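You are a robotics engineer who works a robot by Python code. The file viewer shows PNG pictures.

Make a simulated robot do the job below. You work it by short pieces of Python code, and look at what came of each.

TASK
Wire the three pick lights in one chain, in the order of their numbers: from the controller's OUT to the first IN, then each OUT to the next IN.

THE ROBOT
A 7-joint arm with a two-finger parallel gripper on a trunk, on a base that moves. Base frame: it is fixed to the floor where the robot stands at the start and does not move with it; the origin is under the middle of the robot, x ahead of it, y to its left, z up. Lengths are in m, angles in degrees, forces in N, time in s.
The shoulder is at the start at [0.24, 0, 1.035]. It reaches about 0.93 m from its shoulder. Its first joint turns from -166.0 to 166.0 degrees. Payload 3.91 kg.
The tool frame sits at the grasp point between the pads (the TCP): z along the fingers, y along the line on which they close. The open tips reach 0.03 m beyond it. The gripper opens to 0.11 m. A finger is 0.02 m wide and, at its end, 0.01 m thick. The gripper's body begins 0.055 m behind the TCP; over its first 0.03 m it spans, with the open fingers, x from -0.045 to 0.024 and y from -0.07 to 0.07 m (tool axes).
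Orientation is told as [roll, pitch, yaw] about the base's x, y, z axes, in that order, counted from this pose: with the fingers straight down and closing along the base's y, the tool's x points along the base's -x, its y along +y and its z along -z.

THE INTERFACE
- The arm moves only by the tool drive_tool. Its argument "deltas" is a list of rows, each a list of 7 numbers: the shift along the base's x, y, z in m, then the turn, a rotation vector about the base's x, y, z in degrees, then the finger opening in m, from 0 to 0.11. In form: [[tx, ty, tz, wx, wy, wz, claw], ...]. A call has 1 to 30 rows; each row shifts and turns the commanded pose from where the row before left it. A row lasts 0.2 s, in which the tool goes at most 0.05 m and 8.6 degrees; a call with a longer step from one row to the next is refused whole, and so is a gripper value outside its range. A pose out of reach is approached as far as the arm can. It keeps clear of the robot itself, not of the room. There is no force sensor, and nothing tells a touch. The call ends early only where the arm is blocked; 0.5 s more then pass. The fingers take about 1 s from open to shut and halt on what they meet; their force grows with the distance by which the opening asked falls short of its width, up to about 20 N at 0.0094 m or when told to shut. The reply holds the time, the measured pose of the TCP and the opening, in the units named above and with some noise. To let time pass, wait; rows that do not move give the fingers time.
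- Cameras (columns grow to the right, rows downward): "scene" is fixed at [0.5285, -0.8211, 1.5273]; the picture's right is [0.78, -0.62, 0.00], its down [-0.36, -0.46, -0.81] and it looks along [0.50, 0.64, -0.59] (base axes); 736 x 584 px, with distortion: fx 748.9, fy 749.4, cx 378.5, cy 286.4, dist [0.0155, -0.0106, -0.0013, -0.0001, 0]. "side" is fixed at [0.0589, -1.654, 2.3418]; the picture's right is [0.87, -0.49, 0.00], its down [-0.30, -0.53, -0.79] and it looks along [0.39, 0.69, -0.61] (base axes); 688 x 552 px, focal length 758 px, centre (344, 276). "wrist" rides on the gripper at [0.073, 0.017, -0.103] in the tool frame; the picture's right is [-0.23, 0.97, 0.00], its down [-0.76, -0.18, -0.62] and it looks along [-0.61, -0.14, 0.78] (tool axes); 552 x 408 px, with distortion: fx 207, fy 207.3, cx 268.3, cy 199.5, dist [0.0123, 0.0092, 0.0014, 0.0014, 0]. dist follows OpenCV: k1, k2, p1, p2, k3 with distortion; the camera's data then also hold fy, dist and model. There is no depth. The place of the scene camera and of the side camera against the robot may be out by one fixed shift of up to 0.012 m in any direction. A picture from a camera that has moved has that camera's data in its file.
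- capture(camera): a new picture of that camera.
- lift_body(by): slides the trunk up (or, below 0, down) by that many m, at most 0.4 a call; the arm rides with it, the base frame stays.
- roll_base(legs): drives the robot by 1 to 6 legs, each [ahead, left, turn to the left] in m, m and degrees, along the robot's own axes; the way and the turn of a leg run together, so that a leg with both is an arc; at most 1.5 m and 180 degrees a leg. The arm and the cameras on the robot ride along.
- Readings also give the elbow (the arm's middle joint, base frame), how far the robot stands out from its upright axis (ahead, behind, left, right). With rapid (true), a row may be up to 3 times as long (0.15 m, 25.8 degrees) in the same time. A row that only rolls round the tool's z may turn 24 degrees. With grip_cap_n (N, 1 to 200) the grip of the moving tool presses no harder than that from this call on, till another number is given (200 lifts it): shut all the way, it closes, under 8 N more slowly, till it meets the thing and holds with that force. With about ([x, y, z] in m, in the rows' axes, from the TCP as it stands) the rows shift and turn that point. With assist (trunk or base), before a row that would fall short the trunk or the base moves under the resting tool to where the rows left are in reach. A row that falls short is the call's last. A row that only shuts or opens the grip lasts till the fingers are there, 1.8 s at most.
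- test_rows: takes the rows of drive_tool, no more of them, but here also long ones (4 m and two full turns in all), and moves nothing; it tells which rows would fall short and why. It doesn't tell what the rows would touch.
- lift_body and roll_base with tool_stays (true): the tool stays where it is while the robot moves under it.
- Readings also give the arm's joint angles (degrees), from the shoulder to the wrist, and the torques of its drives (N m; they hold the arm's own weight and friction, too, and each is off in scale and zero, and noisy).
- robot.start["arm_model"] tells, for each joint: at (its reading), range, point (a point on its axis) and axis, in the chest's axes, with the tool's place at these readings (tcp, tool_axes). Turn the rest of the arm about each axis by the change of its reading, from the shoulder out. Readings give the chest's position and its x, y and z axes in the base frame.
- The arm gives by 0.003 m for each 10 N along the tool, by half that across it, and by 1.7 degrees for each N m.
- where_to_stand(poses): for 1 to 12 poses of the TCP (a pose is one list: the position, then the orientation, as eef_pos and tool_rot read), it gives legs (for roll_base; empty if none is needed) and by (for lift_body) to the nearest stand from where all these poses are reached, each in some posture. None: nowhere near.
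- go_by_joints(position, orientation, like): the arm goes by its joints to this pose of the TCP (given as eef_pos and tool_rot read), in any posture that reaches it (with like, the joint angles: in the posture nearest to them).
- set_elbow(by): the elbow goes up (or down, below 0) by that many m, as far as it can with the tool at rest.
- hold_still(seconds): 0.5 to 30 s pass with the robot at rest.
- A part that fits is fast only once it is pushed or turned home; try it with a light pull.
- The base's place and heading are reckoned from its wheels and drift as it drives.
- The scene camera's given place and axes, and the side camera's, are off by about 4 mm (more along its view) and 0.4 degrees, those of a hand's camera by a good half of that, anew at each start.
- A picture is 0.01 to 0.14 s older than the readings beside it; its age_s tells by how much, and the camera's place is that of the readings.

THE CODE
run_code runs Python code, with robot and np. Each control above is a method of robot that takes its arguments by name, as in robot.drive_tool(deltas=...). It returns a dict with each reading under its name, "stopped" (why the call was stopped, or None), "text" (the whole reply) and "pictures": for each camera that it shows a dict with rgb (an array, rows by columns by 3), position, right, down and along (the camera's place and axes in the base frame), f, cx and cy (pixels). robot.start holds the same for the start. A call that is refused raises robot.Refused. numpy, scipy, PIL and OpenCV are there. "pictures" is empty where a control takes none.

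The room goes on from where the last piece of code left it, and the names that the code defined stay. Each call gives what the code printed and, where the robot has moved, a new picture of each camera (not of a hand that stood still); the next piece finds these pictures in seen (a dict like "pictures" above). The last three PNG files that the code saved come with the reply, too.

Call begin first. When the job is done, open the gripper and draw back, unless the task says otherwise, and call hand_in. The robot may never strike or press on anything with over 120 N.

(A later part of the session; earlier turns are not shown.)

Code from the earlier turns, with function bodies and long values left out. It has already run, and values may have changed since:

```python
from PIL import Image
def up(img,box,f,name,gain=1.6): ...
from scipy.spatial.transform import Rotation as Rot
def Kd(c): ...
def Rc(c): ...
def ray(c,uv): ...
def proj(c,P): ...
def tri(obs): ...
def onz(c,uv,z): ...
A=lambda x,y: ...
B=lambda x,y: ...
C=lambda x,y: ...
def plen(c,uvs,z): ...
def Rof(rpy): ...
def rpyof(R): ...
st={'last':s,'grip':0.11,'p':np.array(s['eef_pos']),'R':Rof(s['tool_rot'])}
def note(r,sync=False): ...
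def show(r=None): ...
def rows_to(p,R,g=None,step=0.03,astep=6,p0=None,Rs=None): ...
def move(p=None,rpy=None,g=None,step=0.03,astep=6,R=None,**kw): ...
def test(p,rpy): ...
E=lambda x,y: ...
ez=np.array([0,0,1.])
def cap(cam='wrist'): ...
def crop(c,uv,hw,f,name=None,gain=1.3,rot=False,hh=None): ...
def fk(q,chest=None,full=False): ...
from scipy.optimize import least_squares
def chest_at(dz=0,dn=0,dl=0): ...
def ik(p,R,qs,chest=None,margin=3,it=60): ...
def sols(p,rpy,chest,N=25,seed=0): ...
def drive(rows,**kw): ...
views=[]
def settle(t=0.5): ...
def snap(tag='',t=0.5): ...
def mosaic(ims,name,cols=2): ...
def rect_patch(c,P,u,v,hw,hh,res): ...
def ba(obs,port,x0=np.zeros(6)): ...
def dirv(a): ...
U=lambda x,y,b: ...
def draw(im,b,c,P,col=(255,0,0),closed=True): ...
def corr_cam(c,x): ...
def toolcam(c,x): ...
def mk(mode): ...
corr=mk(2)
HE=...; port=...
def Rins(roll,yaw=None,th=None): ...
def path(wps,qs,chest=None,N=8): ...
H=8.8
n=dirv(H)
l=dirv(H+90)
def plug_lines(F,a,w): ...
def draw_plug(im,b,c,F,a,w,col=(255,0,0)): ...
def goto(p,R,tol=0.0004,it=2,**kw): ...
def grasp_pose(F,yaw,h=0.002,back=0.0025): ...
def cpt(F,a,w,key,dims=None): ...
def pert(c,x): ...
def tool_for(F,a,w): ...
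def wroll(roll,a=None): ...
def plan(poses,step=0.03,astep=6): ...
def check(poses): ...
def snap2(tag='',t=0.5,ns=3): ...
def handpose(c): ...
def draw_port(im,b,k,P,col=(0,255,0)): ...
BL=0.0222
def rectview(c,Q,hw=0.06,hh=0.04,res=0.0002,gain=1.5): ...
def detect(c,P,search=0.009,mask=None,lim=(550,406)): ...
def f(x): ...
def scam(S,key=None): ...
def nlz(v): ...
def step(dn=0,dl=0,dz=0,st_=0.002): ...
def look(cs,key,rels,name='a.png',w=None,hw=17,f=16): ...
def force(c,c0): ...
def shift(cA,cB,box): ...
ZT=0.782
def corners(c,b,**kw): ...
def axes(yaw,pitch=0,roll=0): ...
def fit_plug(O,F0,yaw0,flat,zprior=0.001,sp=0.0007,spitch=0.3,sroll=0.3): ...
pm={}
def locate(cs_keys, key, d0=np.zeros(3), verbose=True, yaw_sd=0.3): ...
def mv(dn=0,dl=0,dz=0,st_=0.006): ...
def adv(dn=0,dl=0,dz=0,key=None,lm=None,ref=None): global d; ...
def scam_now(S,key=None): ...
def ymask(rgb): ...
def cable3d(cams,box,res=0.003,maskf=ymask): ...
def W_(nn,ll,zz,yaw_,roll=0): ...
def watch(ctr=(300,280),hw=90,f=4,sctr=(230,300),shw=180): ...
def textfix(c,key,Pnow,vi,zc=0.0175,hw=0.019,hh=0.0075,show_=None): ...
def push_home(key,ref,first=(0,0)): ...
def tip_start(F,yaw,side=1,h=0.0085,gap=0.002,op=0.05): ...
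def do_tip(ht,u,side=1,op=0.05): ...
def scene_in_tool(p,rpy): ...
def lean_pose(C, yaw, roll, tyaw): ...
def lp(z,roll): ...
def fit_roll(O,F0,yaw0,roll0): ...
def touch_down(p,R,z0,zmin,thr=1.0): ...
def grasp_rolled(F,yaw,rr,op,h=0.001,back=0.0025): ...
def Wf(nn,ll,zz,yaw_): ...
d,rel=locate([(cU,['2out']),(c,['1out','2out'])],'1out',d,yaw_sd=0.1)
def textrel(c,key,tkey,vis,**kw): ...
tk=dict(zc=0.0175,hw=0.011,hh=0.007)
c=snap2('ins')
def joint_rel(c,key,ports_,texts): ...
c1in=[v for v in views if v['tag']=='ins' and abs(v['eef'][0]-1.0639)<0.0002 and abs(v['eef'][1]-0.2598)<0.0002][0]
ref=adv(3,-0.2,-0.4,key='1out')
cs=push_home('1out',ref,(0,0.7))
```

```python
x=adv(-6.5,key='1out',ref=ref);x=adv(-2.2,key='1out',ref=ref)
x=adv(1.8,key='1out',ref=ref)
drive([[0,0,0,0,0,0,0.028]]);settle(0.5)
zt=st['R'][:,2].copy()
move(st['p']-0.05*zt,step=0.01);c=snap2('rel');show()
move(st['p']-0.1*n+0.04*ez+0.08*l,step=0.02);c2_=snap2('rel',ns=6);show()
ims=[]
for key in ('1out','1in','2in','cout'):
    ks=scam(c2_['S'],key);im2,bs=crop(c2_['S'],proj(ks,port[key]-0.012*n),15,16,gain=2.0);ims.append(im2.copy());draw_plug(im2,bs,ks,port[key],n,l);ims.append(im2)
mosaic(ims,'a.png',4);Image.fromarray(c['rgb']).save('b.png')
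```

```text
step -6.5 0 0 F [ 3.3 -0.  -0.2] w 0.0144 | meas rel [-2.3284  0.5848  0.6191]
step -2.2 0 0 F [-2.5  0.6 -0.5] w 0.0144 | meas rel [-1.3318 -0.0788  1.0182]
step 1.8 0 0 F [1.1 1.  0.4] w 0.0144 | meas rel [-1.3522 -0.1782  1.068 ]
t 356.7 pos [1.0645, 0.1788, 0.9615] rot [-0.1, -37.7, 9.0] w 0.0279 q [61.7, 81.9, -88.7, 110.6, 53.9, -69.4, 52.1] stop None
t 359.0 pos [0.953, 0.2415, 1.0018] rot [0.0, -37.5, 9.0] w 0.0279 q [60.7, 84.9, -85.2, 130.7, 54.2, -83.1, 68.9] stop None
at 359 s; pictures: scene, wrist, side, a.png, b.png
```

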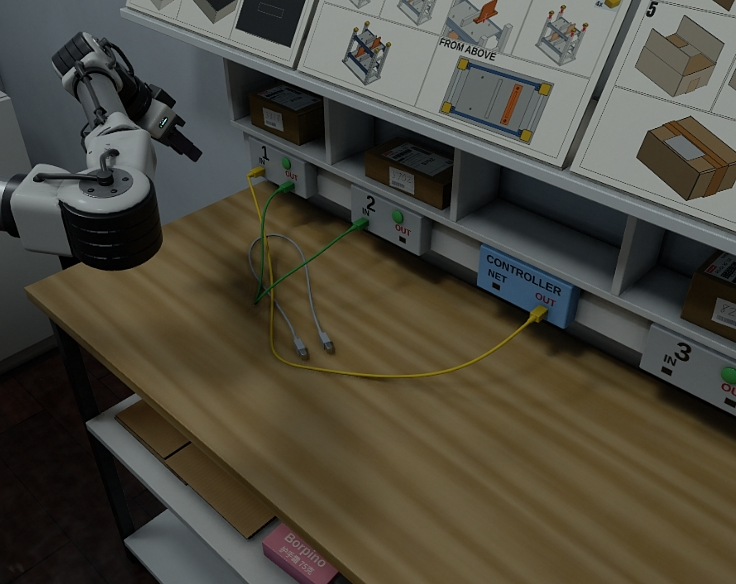

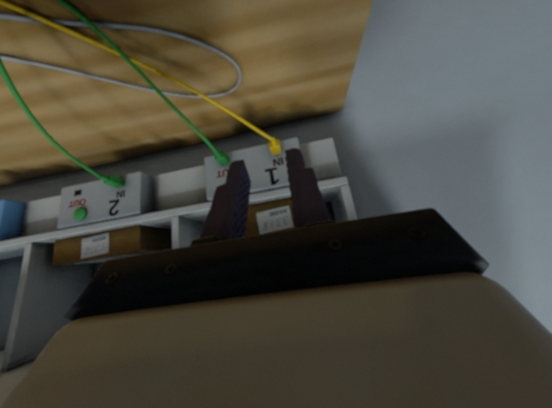

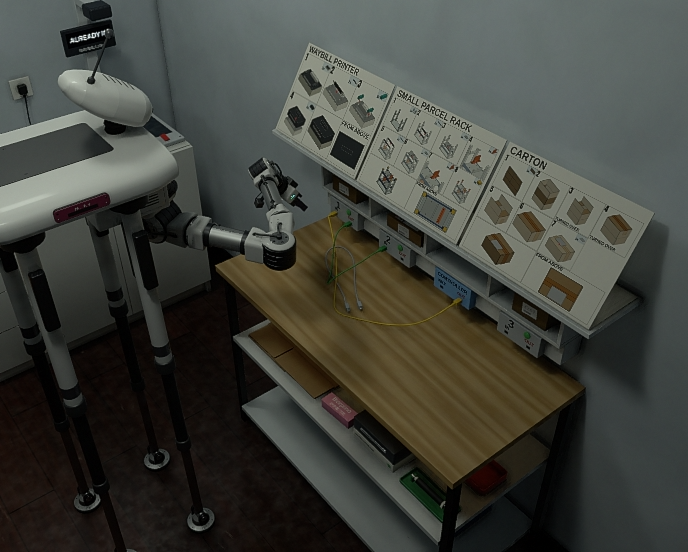

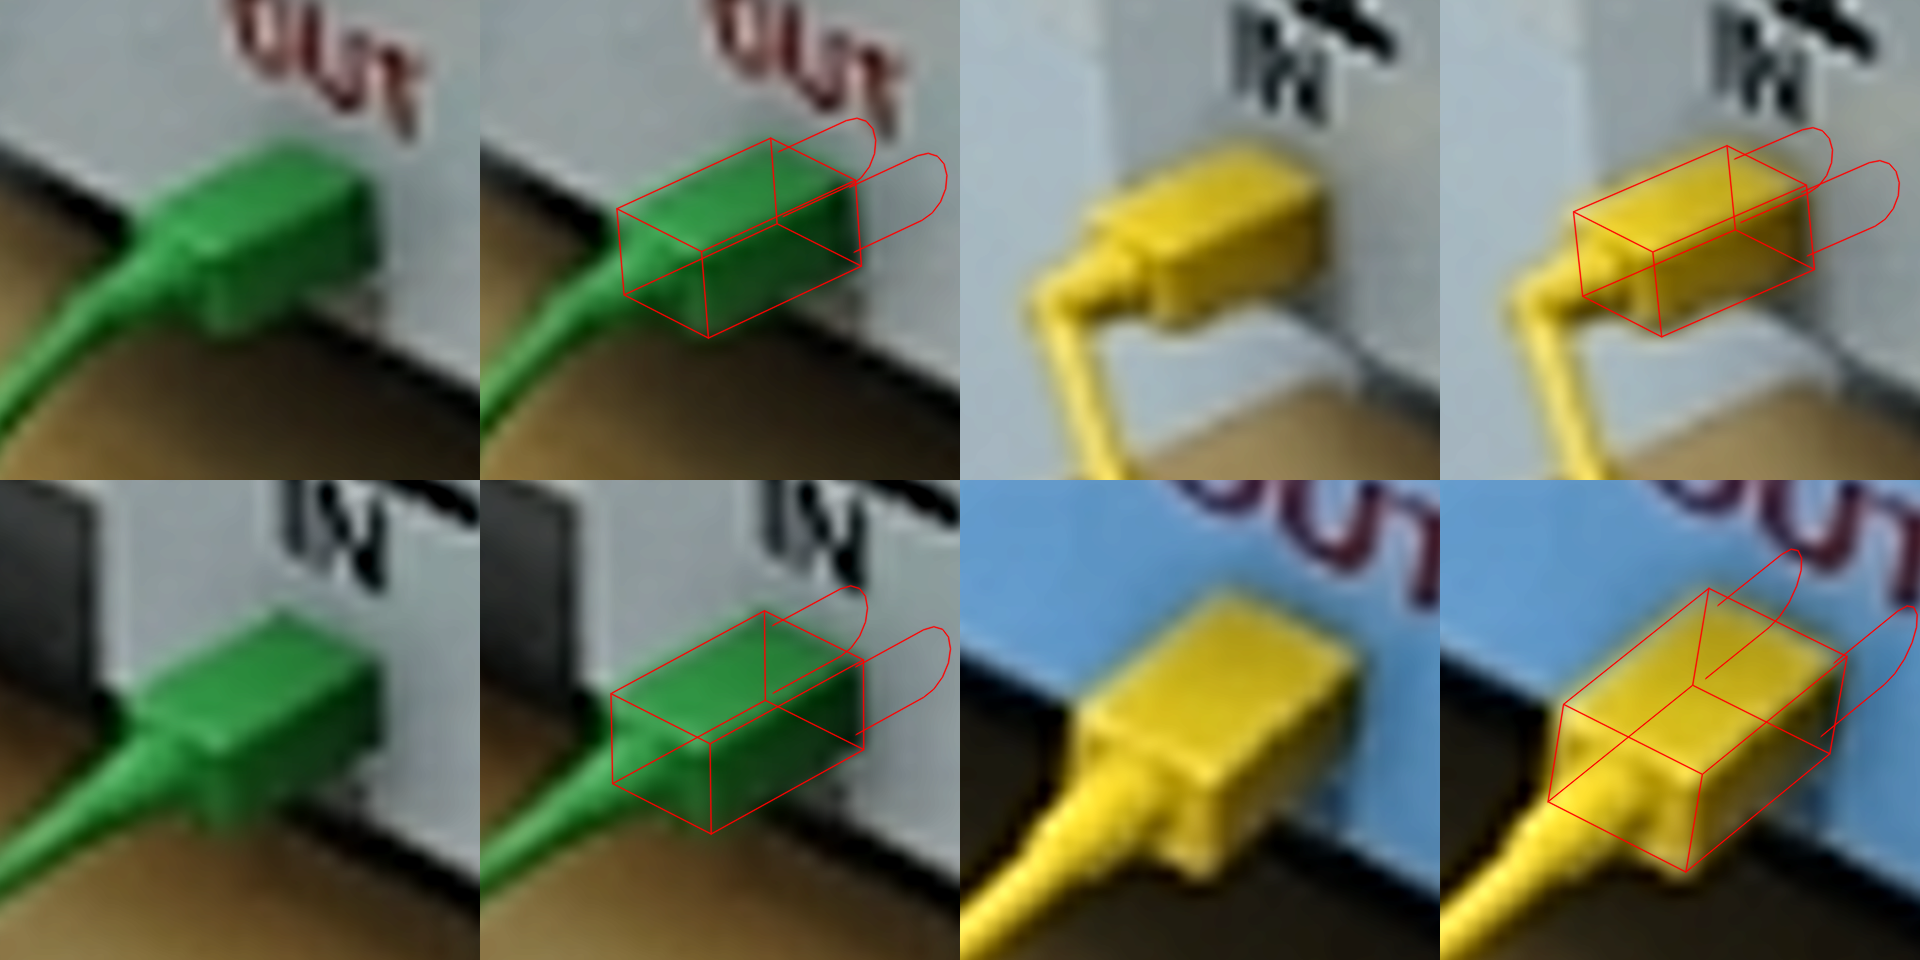

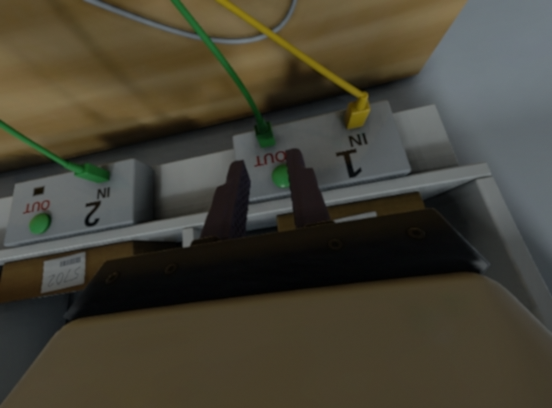

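```python
move(st['p']-0.02*n,[0,-20,30]);
r=robot.roll_base(legs=[[0.0,-0.47,0]]);r=settle();note(r,True);show();print(r['robot x, y, heading'],nlz(np.array(r['chest position'])))
move(1.0*n-0.3*l+0.97*ez,[0,-30,H]);cU=snap2('loc');show()
d,rel=locate([(cU,['2out'])] ,'2out',np.array([0,0,0.001])-0.004*l,yaw_sd=0.1)
Image.fromarray(cU['rgb']).save('b.png')
Gm=np.array([0.968,-0.085,0.79])
ps=[(np.r_[Gm[:2],0.94],Rof([0,-10,50])),(np.r_[Gm[:2],0.885],Rof([0,0,75]))];print(check(ps));drive(plan(ps));cA=snap2('gr');show()
k=corr(cA,HE);im,bA=crop(cA,proj(k,Gm),50,10,'a.png',gain=1.4);print(bA)
```

```text
t 365.2 pos [0.9992, -0.2245, 1.0023] rot [0.1, -20.2, 30.1] w 0.0279 q [60.9, 87.0, -81.8, 123.2, 79.2, -82.9, 40.0] stop None
[0.2988, -0.35, 8.3] [ 0.3831 -0.3959  1.1526]
t 367.2 pos [1.0314, -0.1436, 0.9694] rot [0.3, -30.1, 8.7] w 0.0279 q [45.9, 84.8, -88.3, 119.8, 57.5, -84.7, 73.2] stop None
  det 0 2out [2.83 1.88 6.07 3.94] 0.089
shift [-1.3128 -6.9944 -0.1865] yaw 4.0309349318273205e-18 rms 0.2079511436702109 plug rel [-117.0195  -55.3214   45.9082]
every row is in reach
t 371.3 pos [0.9665, -0.086, 0.8852] rot [0.3, 0.1, 75.0] w 0.0279 q [32.5, 84.7, -94.9, 105.6, 83.9, -86.8, 6.5] stop None
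(214, 83, 10)
at 371 s; pictures: scene, wrist, side, b.png, a.png
```

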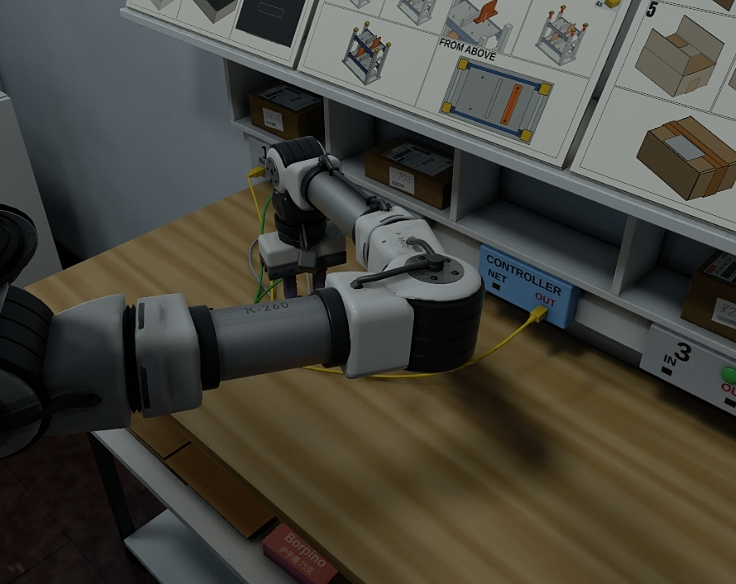

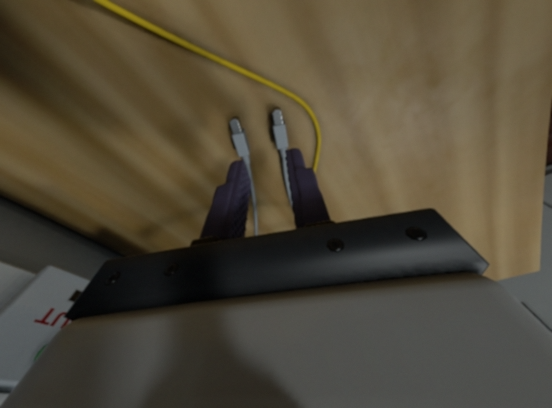

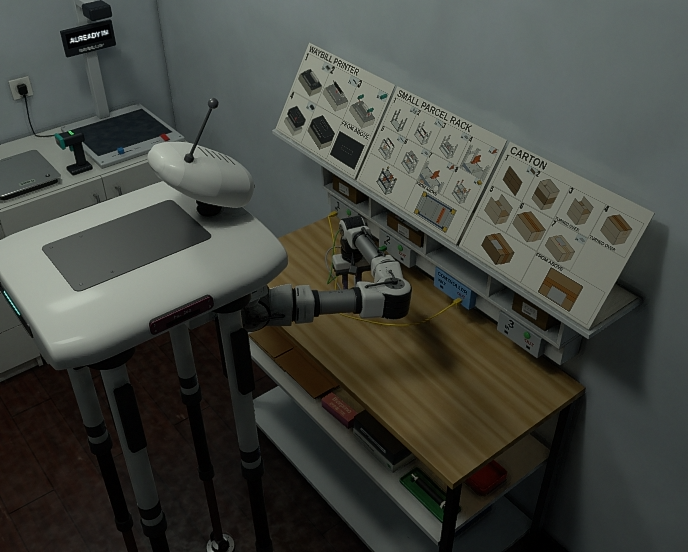

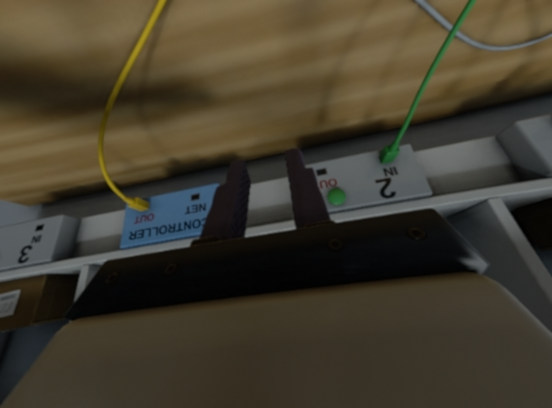

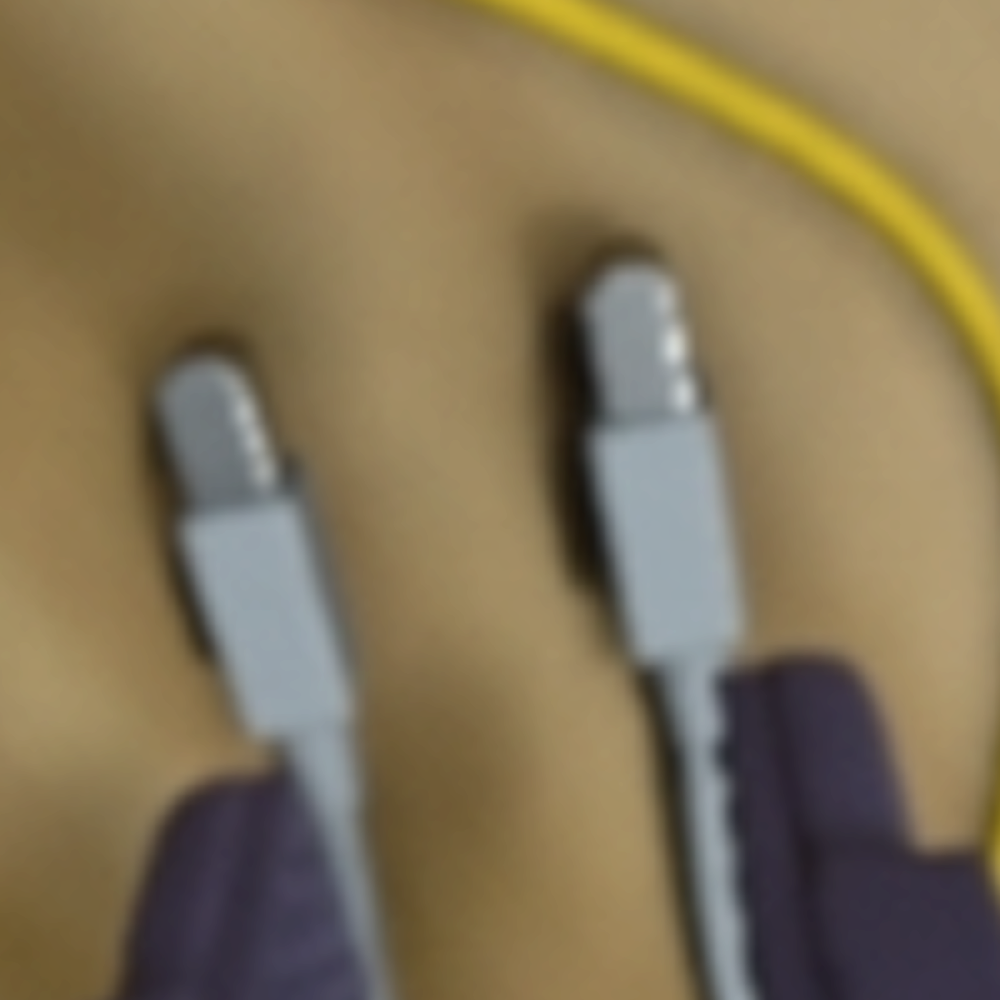

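```python
import inspect
Oa=corners(cA,bA,fL=(587,430),fR=(712,412),rL=(635,668),rR=(745,645))
Ob=corners(cA,bA,fL=(180,520),fR=(300,495),rL=(250,742),rR=(355,718))
Fa,ya,_=fit_plug(Oa,np.array([0.945,-0.1,0.789]),-105,False)
Fb,yb,_=fit_plug(Ob,np.array([0.98,-0.11,0.789]),-105,False)
print(nlz(Fa),nlz(Fb))
c=snap2('g0')
from PIL import Image
Image.fromarray(c['rgb']).resize((1104,816),Image.LANCZOS).save('w.png')
Image.fromarray(c['S']['rgb']).resize((1472,1168),Image.LANCZOS).save('s.png')
```

```text
F [ 0.9517 -0.0878  0.79  ] ypr [-106.8565   -0.0807   -0.0079] rms 0.9419603399057306 last view shift [ 0.     -0.     -0.5353]
F [ 0.9891 -0.0989  0.7898] ypr [-107.1859   -0.0627    0.0271] rms 0.8165365754562374 last view shift [ 0.     -0.     -0.4412]
[ 0.927  -0.2324  0.79  ] [ 0.9623 -0.249   0.7898]
at 372 s; pictures: scene, wrist, side, w.png, s.png
```

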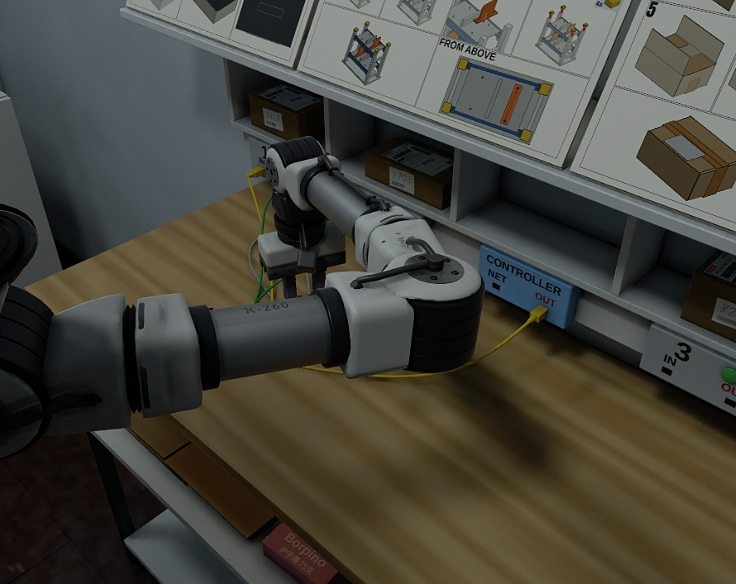

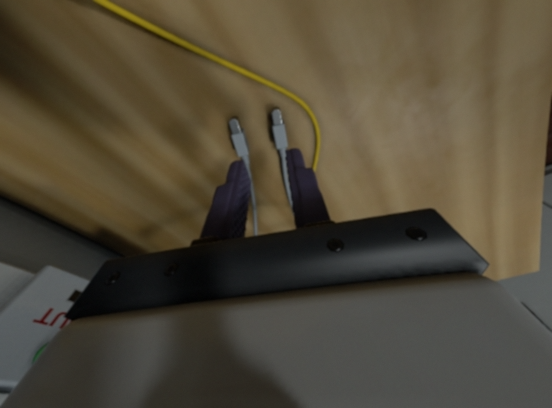

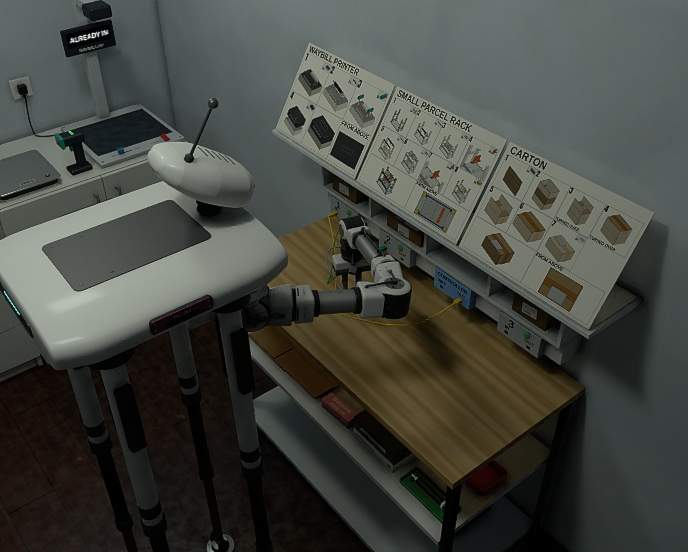

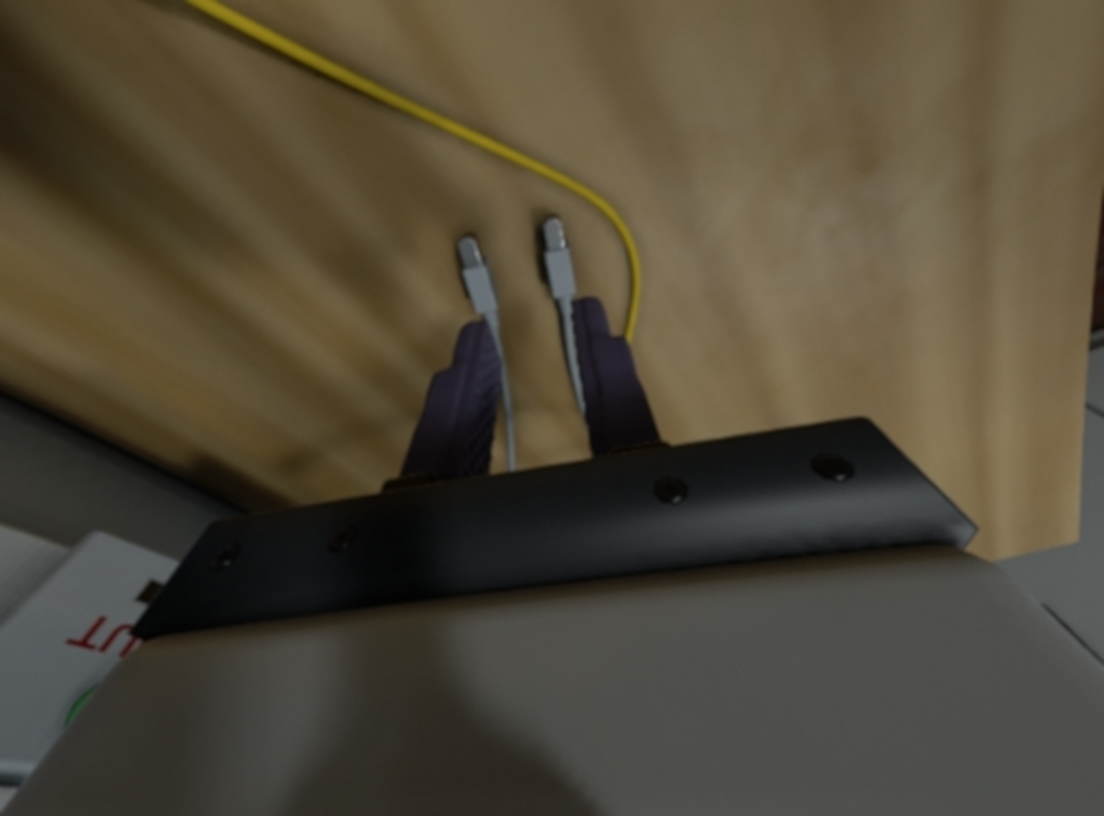

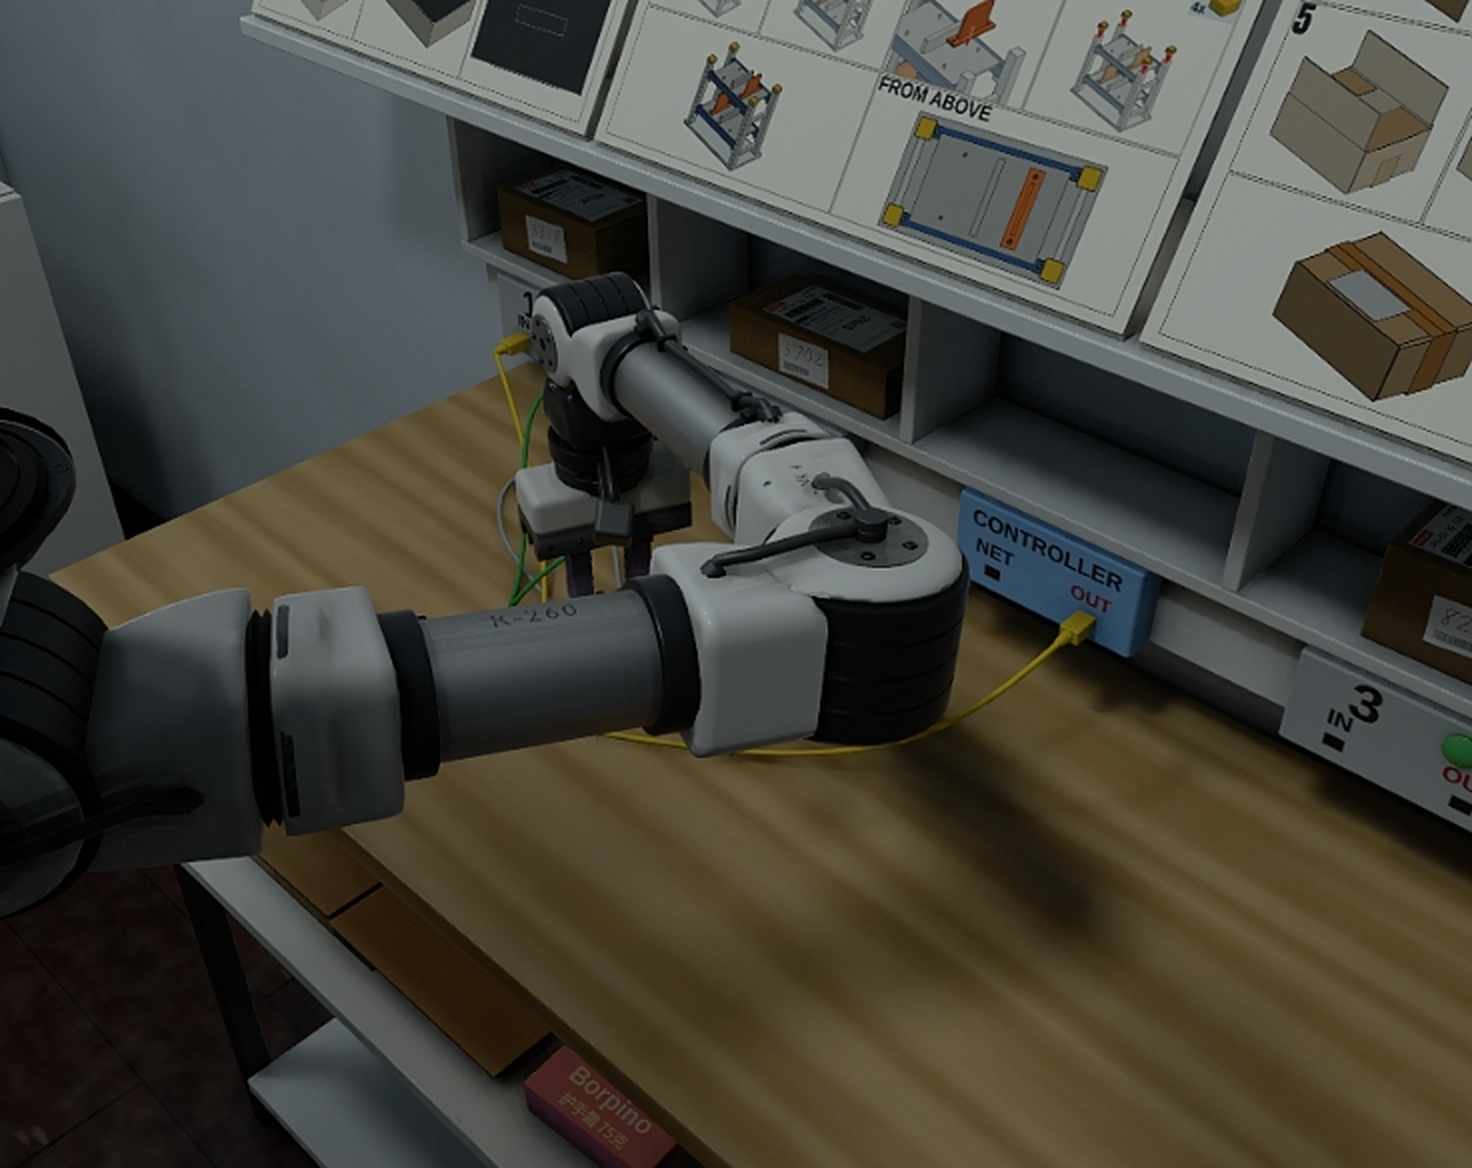

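```python
def est_off(N=6):
    E=[np.array(settle(0.5)['eef_pos']) for _ in range(N)]
    return st['p']-np.mean(E,axis=0)
off=est_off();print(off)
Ca=Fa-dirv(ya)*BL/2
def V_(nn,ll,zz,ty): return nn*n+ll*l+zz*ez,Rof([0,0,ty])
pg=np.r_[Ca[:2],ZT+0.0325]
print(nlz(pg))
poses=[(pg+0.03*ez,Rof([0,0,73])),(pg,Rof([0,0,73])),(pg+0.06*ez,Rof([0,0,73])),V_(0.90,-0.35,0.88,90),V_(0.88,-0.47,0.88,110),V_(0.90,-0.58,0.87,140),V_(0.93,-0.60,0.85,170),V_(0.93,-0.60,0.815,170)]
print(check(poses))
```

```text
[ 0.0016  0.001  -0.0001]
[ 0.9318 -0.2224  0.8145]
every row is in reach
at 375 s; pictures: scene, wrist, side
```

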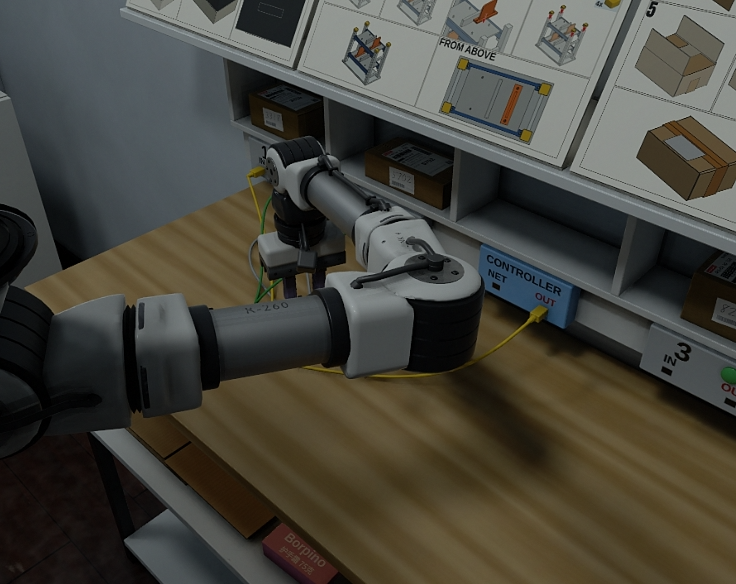

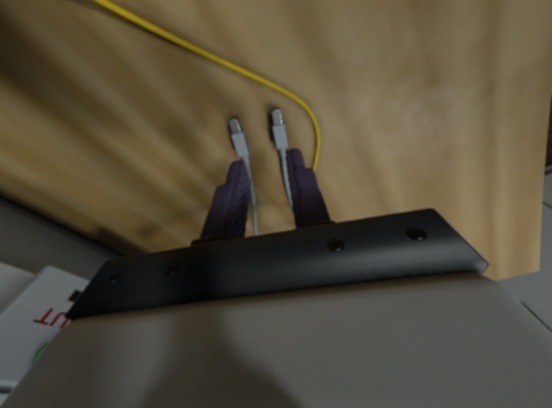

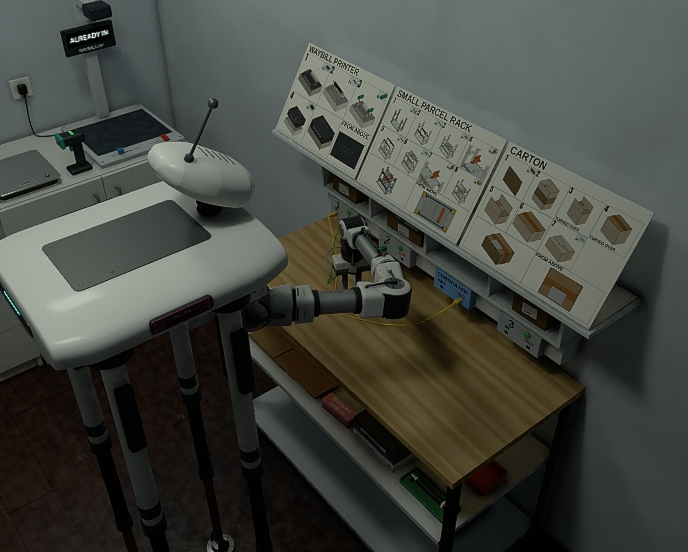

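```python
for q_,e_,el in path([(st['p'],st['R'])]+poses,st['last']['joint angles']): print(q_,e_,nlz(el))
move(pg+off+0.022*ez,rpy=[0,0,73],g=0.022,step=0.015)
c=snap2('g1')
k=corr(c,HE)
im,b=crop(c,proj(k,Ca),45,10,gain=1.7)
draw_plug(im,b,k,Fa,dirv(ya),ez)
Image.fromarray(im).save('a.png');print(b)
```

```text
[ 31.  82. -99. 105.  80. -84.  10.] 0.0 [ 0.8028 -0.5574  1.0928]
[  31.   80. -101.  104.   77.  -82.   10.] 0.0 [ 0.8012 -0.5545  1.078 ]
[ 31.  84. -96. 107.  82. -86.  11.] 0.0001 [ 0.804  -0.5595  1.1076]
[ 52.  86. -98. 119.  83. -85. -15.] 0.0001 [ 0.7258 -0.6647  1.1221]
[  70.   89. -100.  122.   84.  -82.  -49.] 0.0001 [ 0.6317 -0.7276  1.1381]
[  78.   90. -101.  112.   86.  -79.  -98.] 0.0001 [ 0.5855 -0.7448  1.1443]
[  75.   89. -103.  104.   86.  -77. -132.] 0.0001 [ 0.6055 -0.7381  1.1358]
[  74.   86. -106.  102.   83.  -75. -133.] 0.0001 [ 0.6089 -0.7355  1.1172]
(219, 108, 10)
at 377 s; pictures: scene, wrist, side, a.png
```

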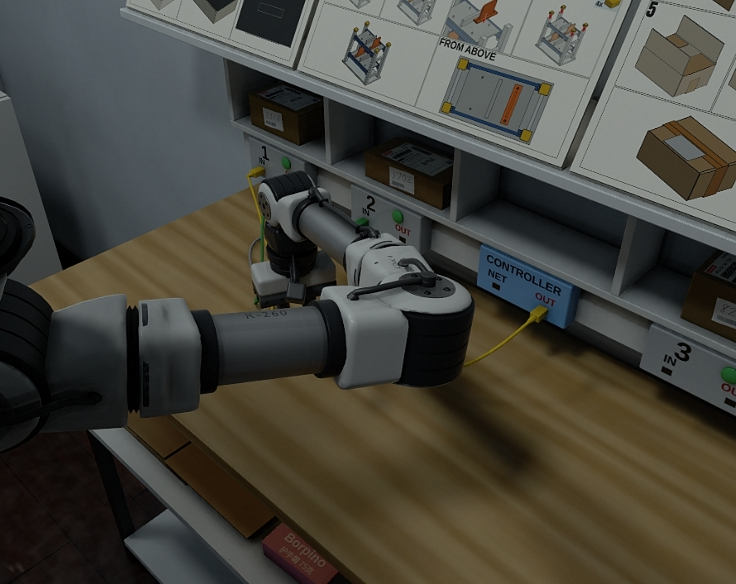

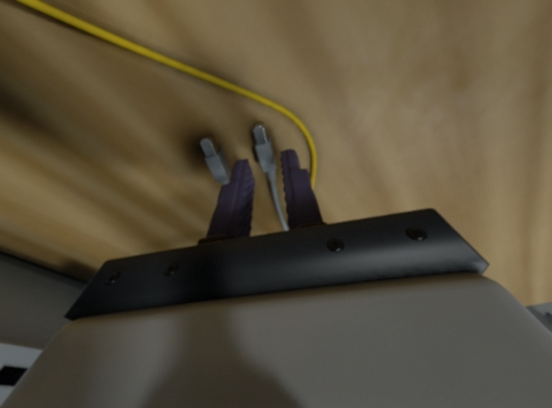

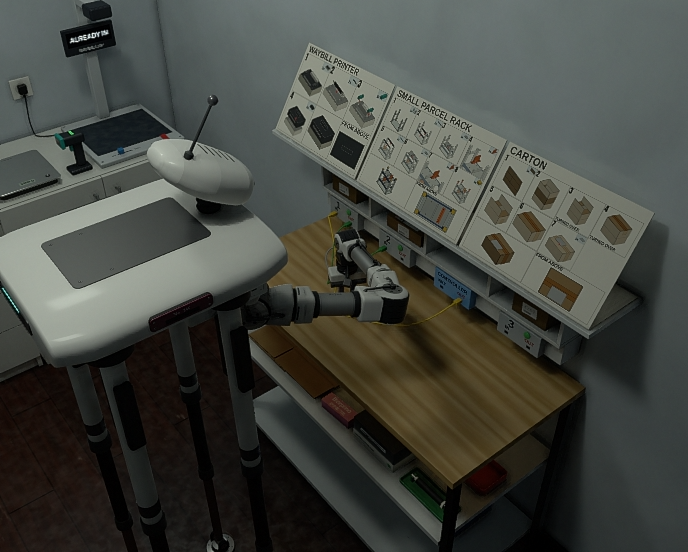

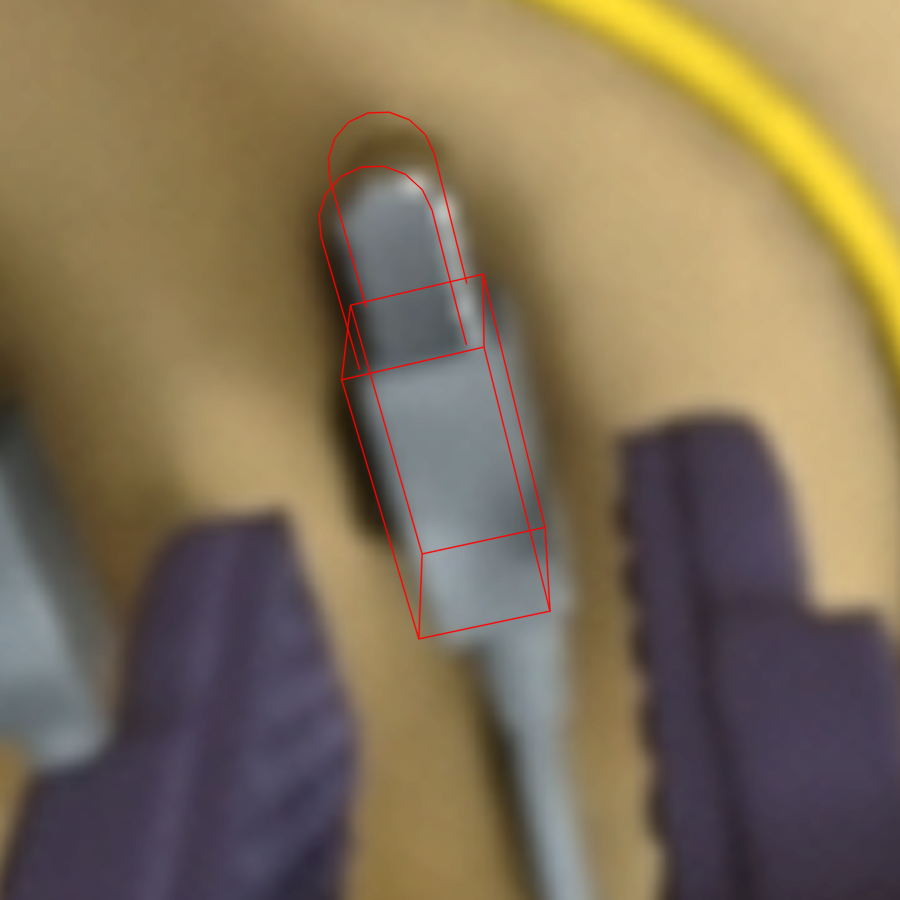

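```python
pg2=pg+Rof([0,0,73])[:,1]*0.001
move(pg2+off,step=0.008)
r=move(g=0.0);r=settle(0.5);print(r['gripper_width'])
mv(0,0,45,0.012)
c=snap2('g2');print(c['eef'],st['last']['gripper_width'])
mosaic([crop(c,(268,168),60,6,gain=1.7)[0]]+watch(),'a.png',3)
```

```text
0.0103
[ 0.9538 -0.0764  0.8606] 0.0103
at 381 s; pictures: scene, wrist, side
```

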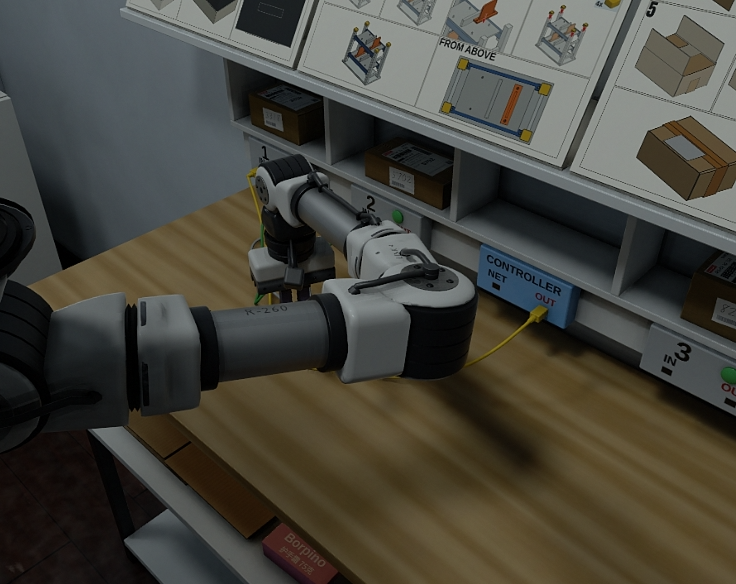

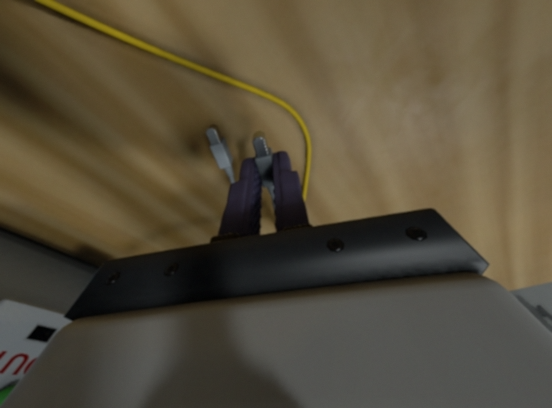

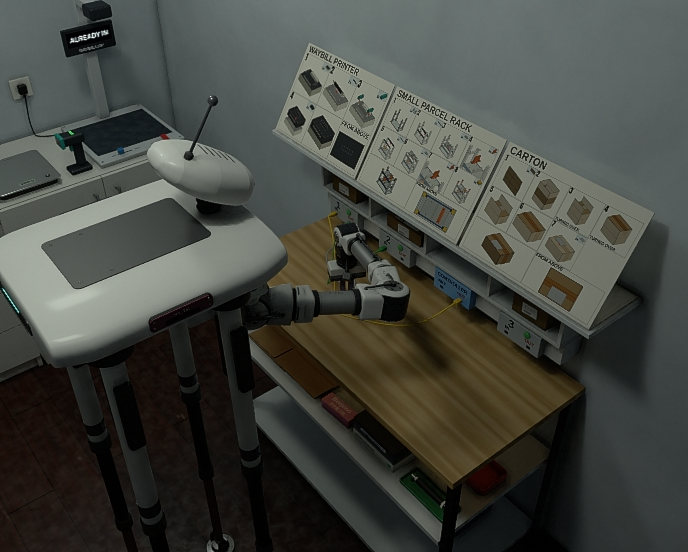

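```python
drive(plan([V_(0.90,-0.33,0.865,80),V_(0.87,-0.45,0.865,100)],0.02,4))
c=snap2('g3');print(c['eef'],st['last']['gripper_width'],c['q'])
Image.fromarray(crop(c['S'],(340,310),170,3,gain=1.7)[0]).save('a.png')
```

```text
[ 0.9275 -0.3139  0.8642] 0.0103 [69.1, 86.5, -103.4, 124.0, 79.7, -81.0, -36.2]
at 386 s; pictures: scene, wrist, side, a.png
```

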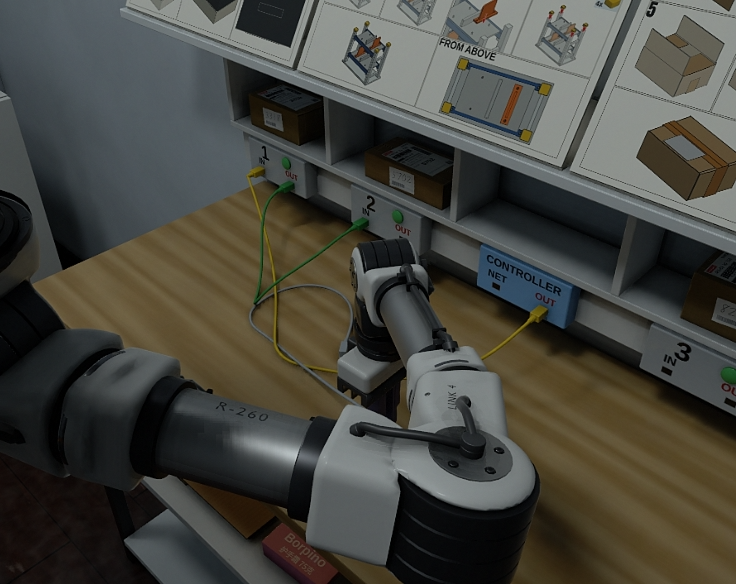

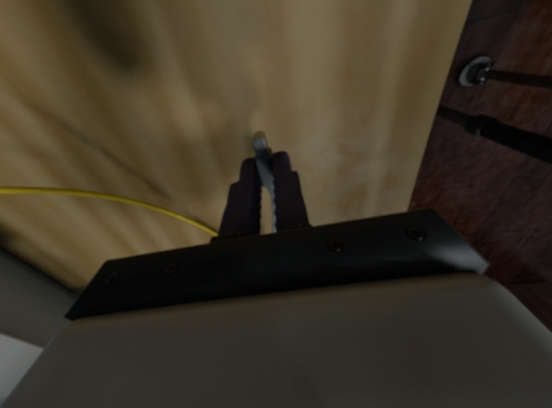

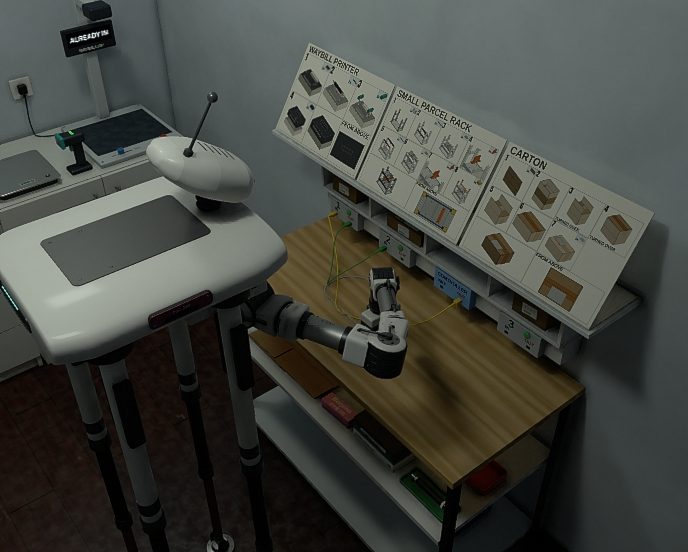

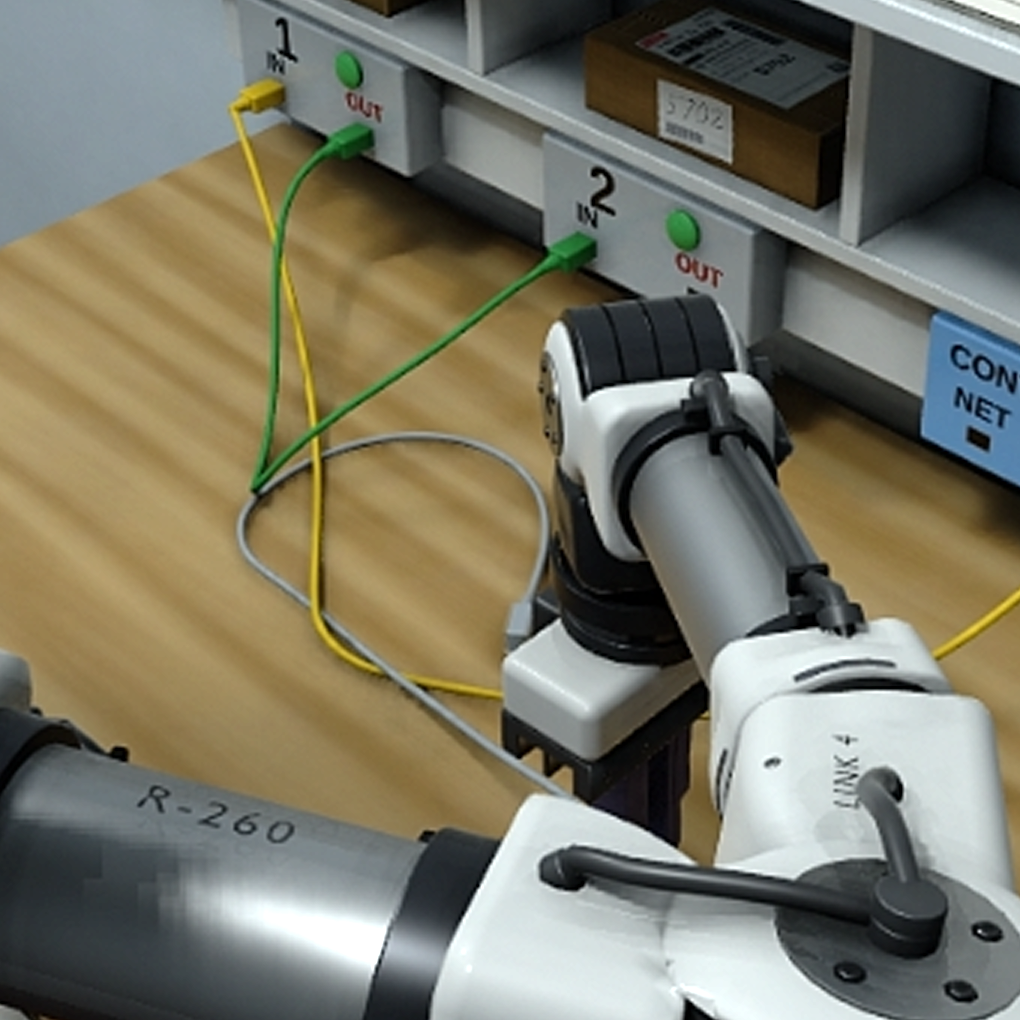

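```python
drive(plan([V_(0.87,-0.51,0.86,125),V_(0.90,-0.55,0.85,155),V_(0.925,-0.565,0.835,175)],0.015,4))
c=snap2('g4');print(c['eef'],st['last']['gripper_width'],c['q'])
Image.fromarray(crop(c['S'],(380,330),170,3,gain=1.7)[0]).save('a.png')
Image.fromarray(crop(c,(268,168),50,8,gain=1.7)[0]).save('b.png')
```

```text
[ 0.9983 -0.4182  0.8342] 0.0104 [72.7, 87.5, -106.5, 106.8, 82.4, -75.2, -131.6]
at 391 s; pictures: scene, wrist, side, a.png, b.png
```

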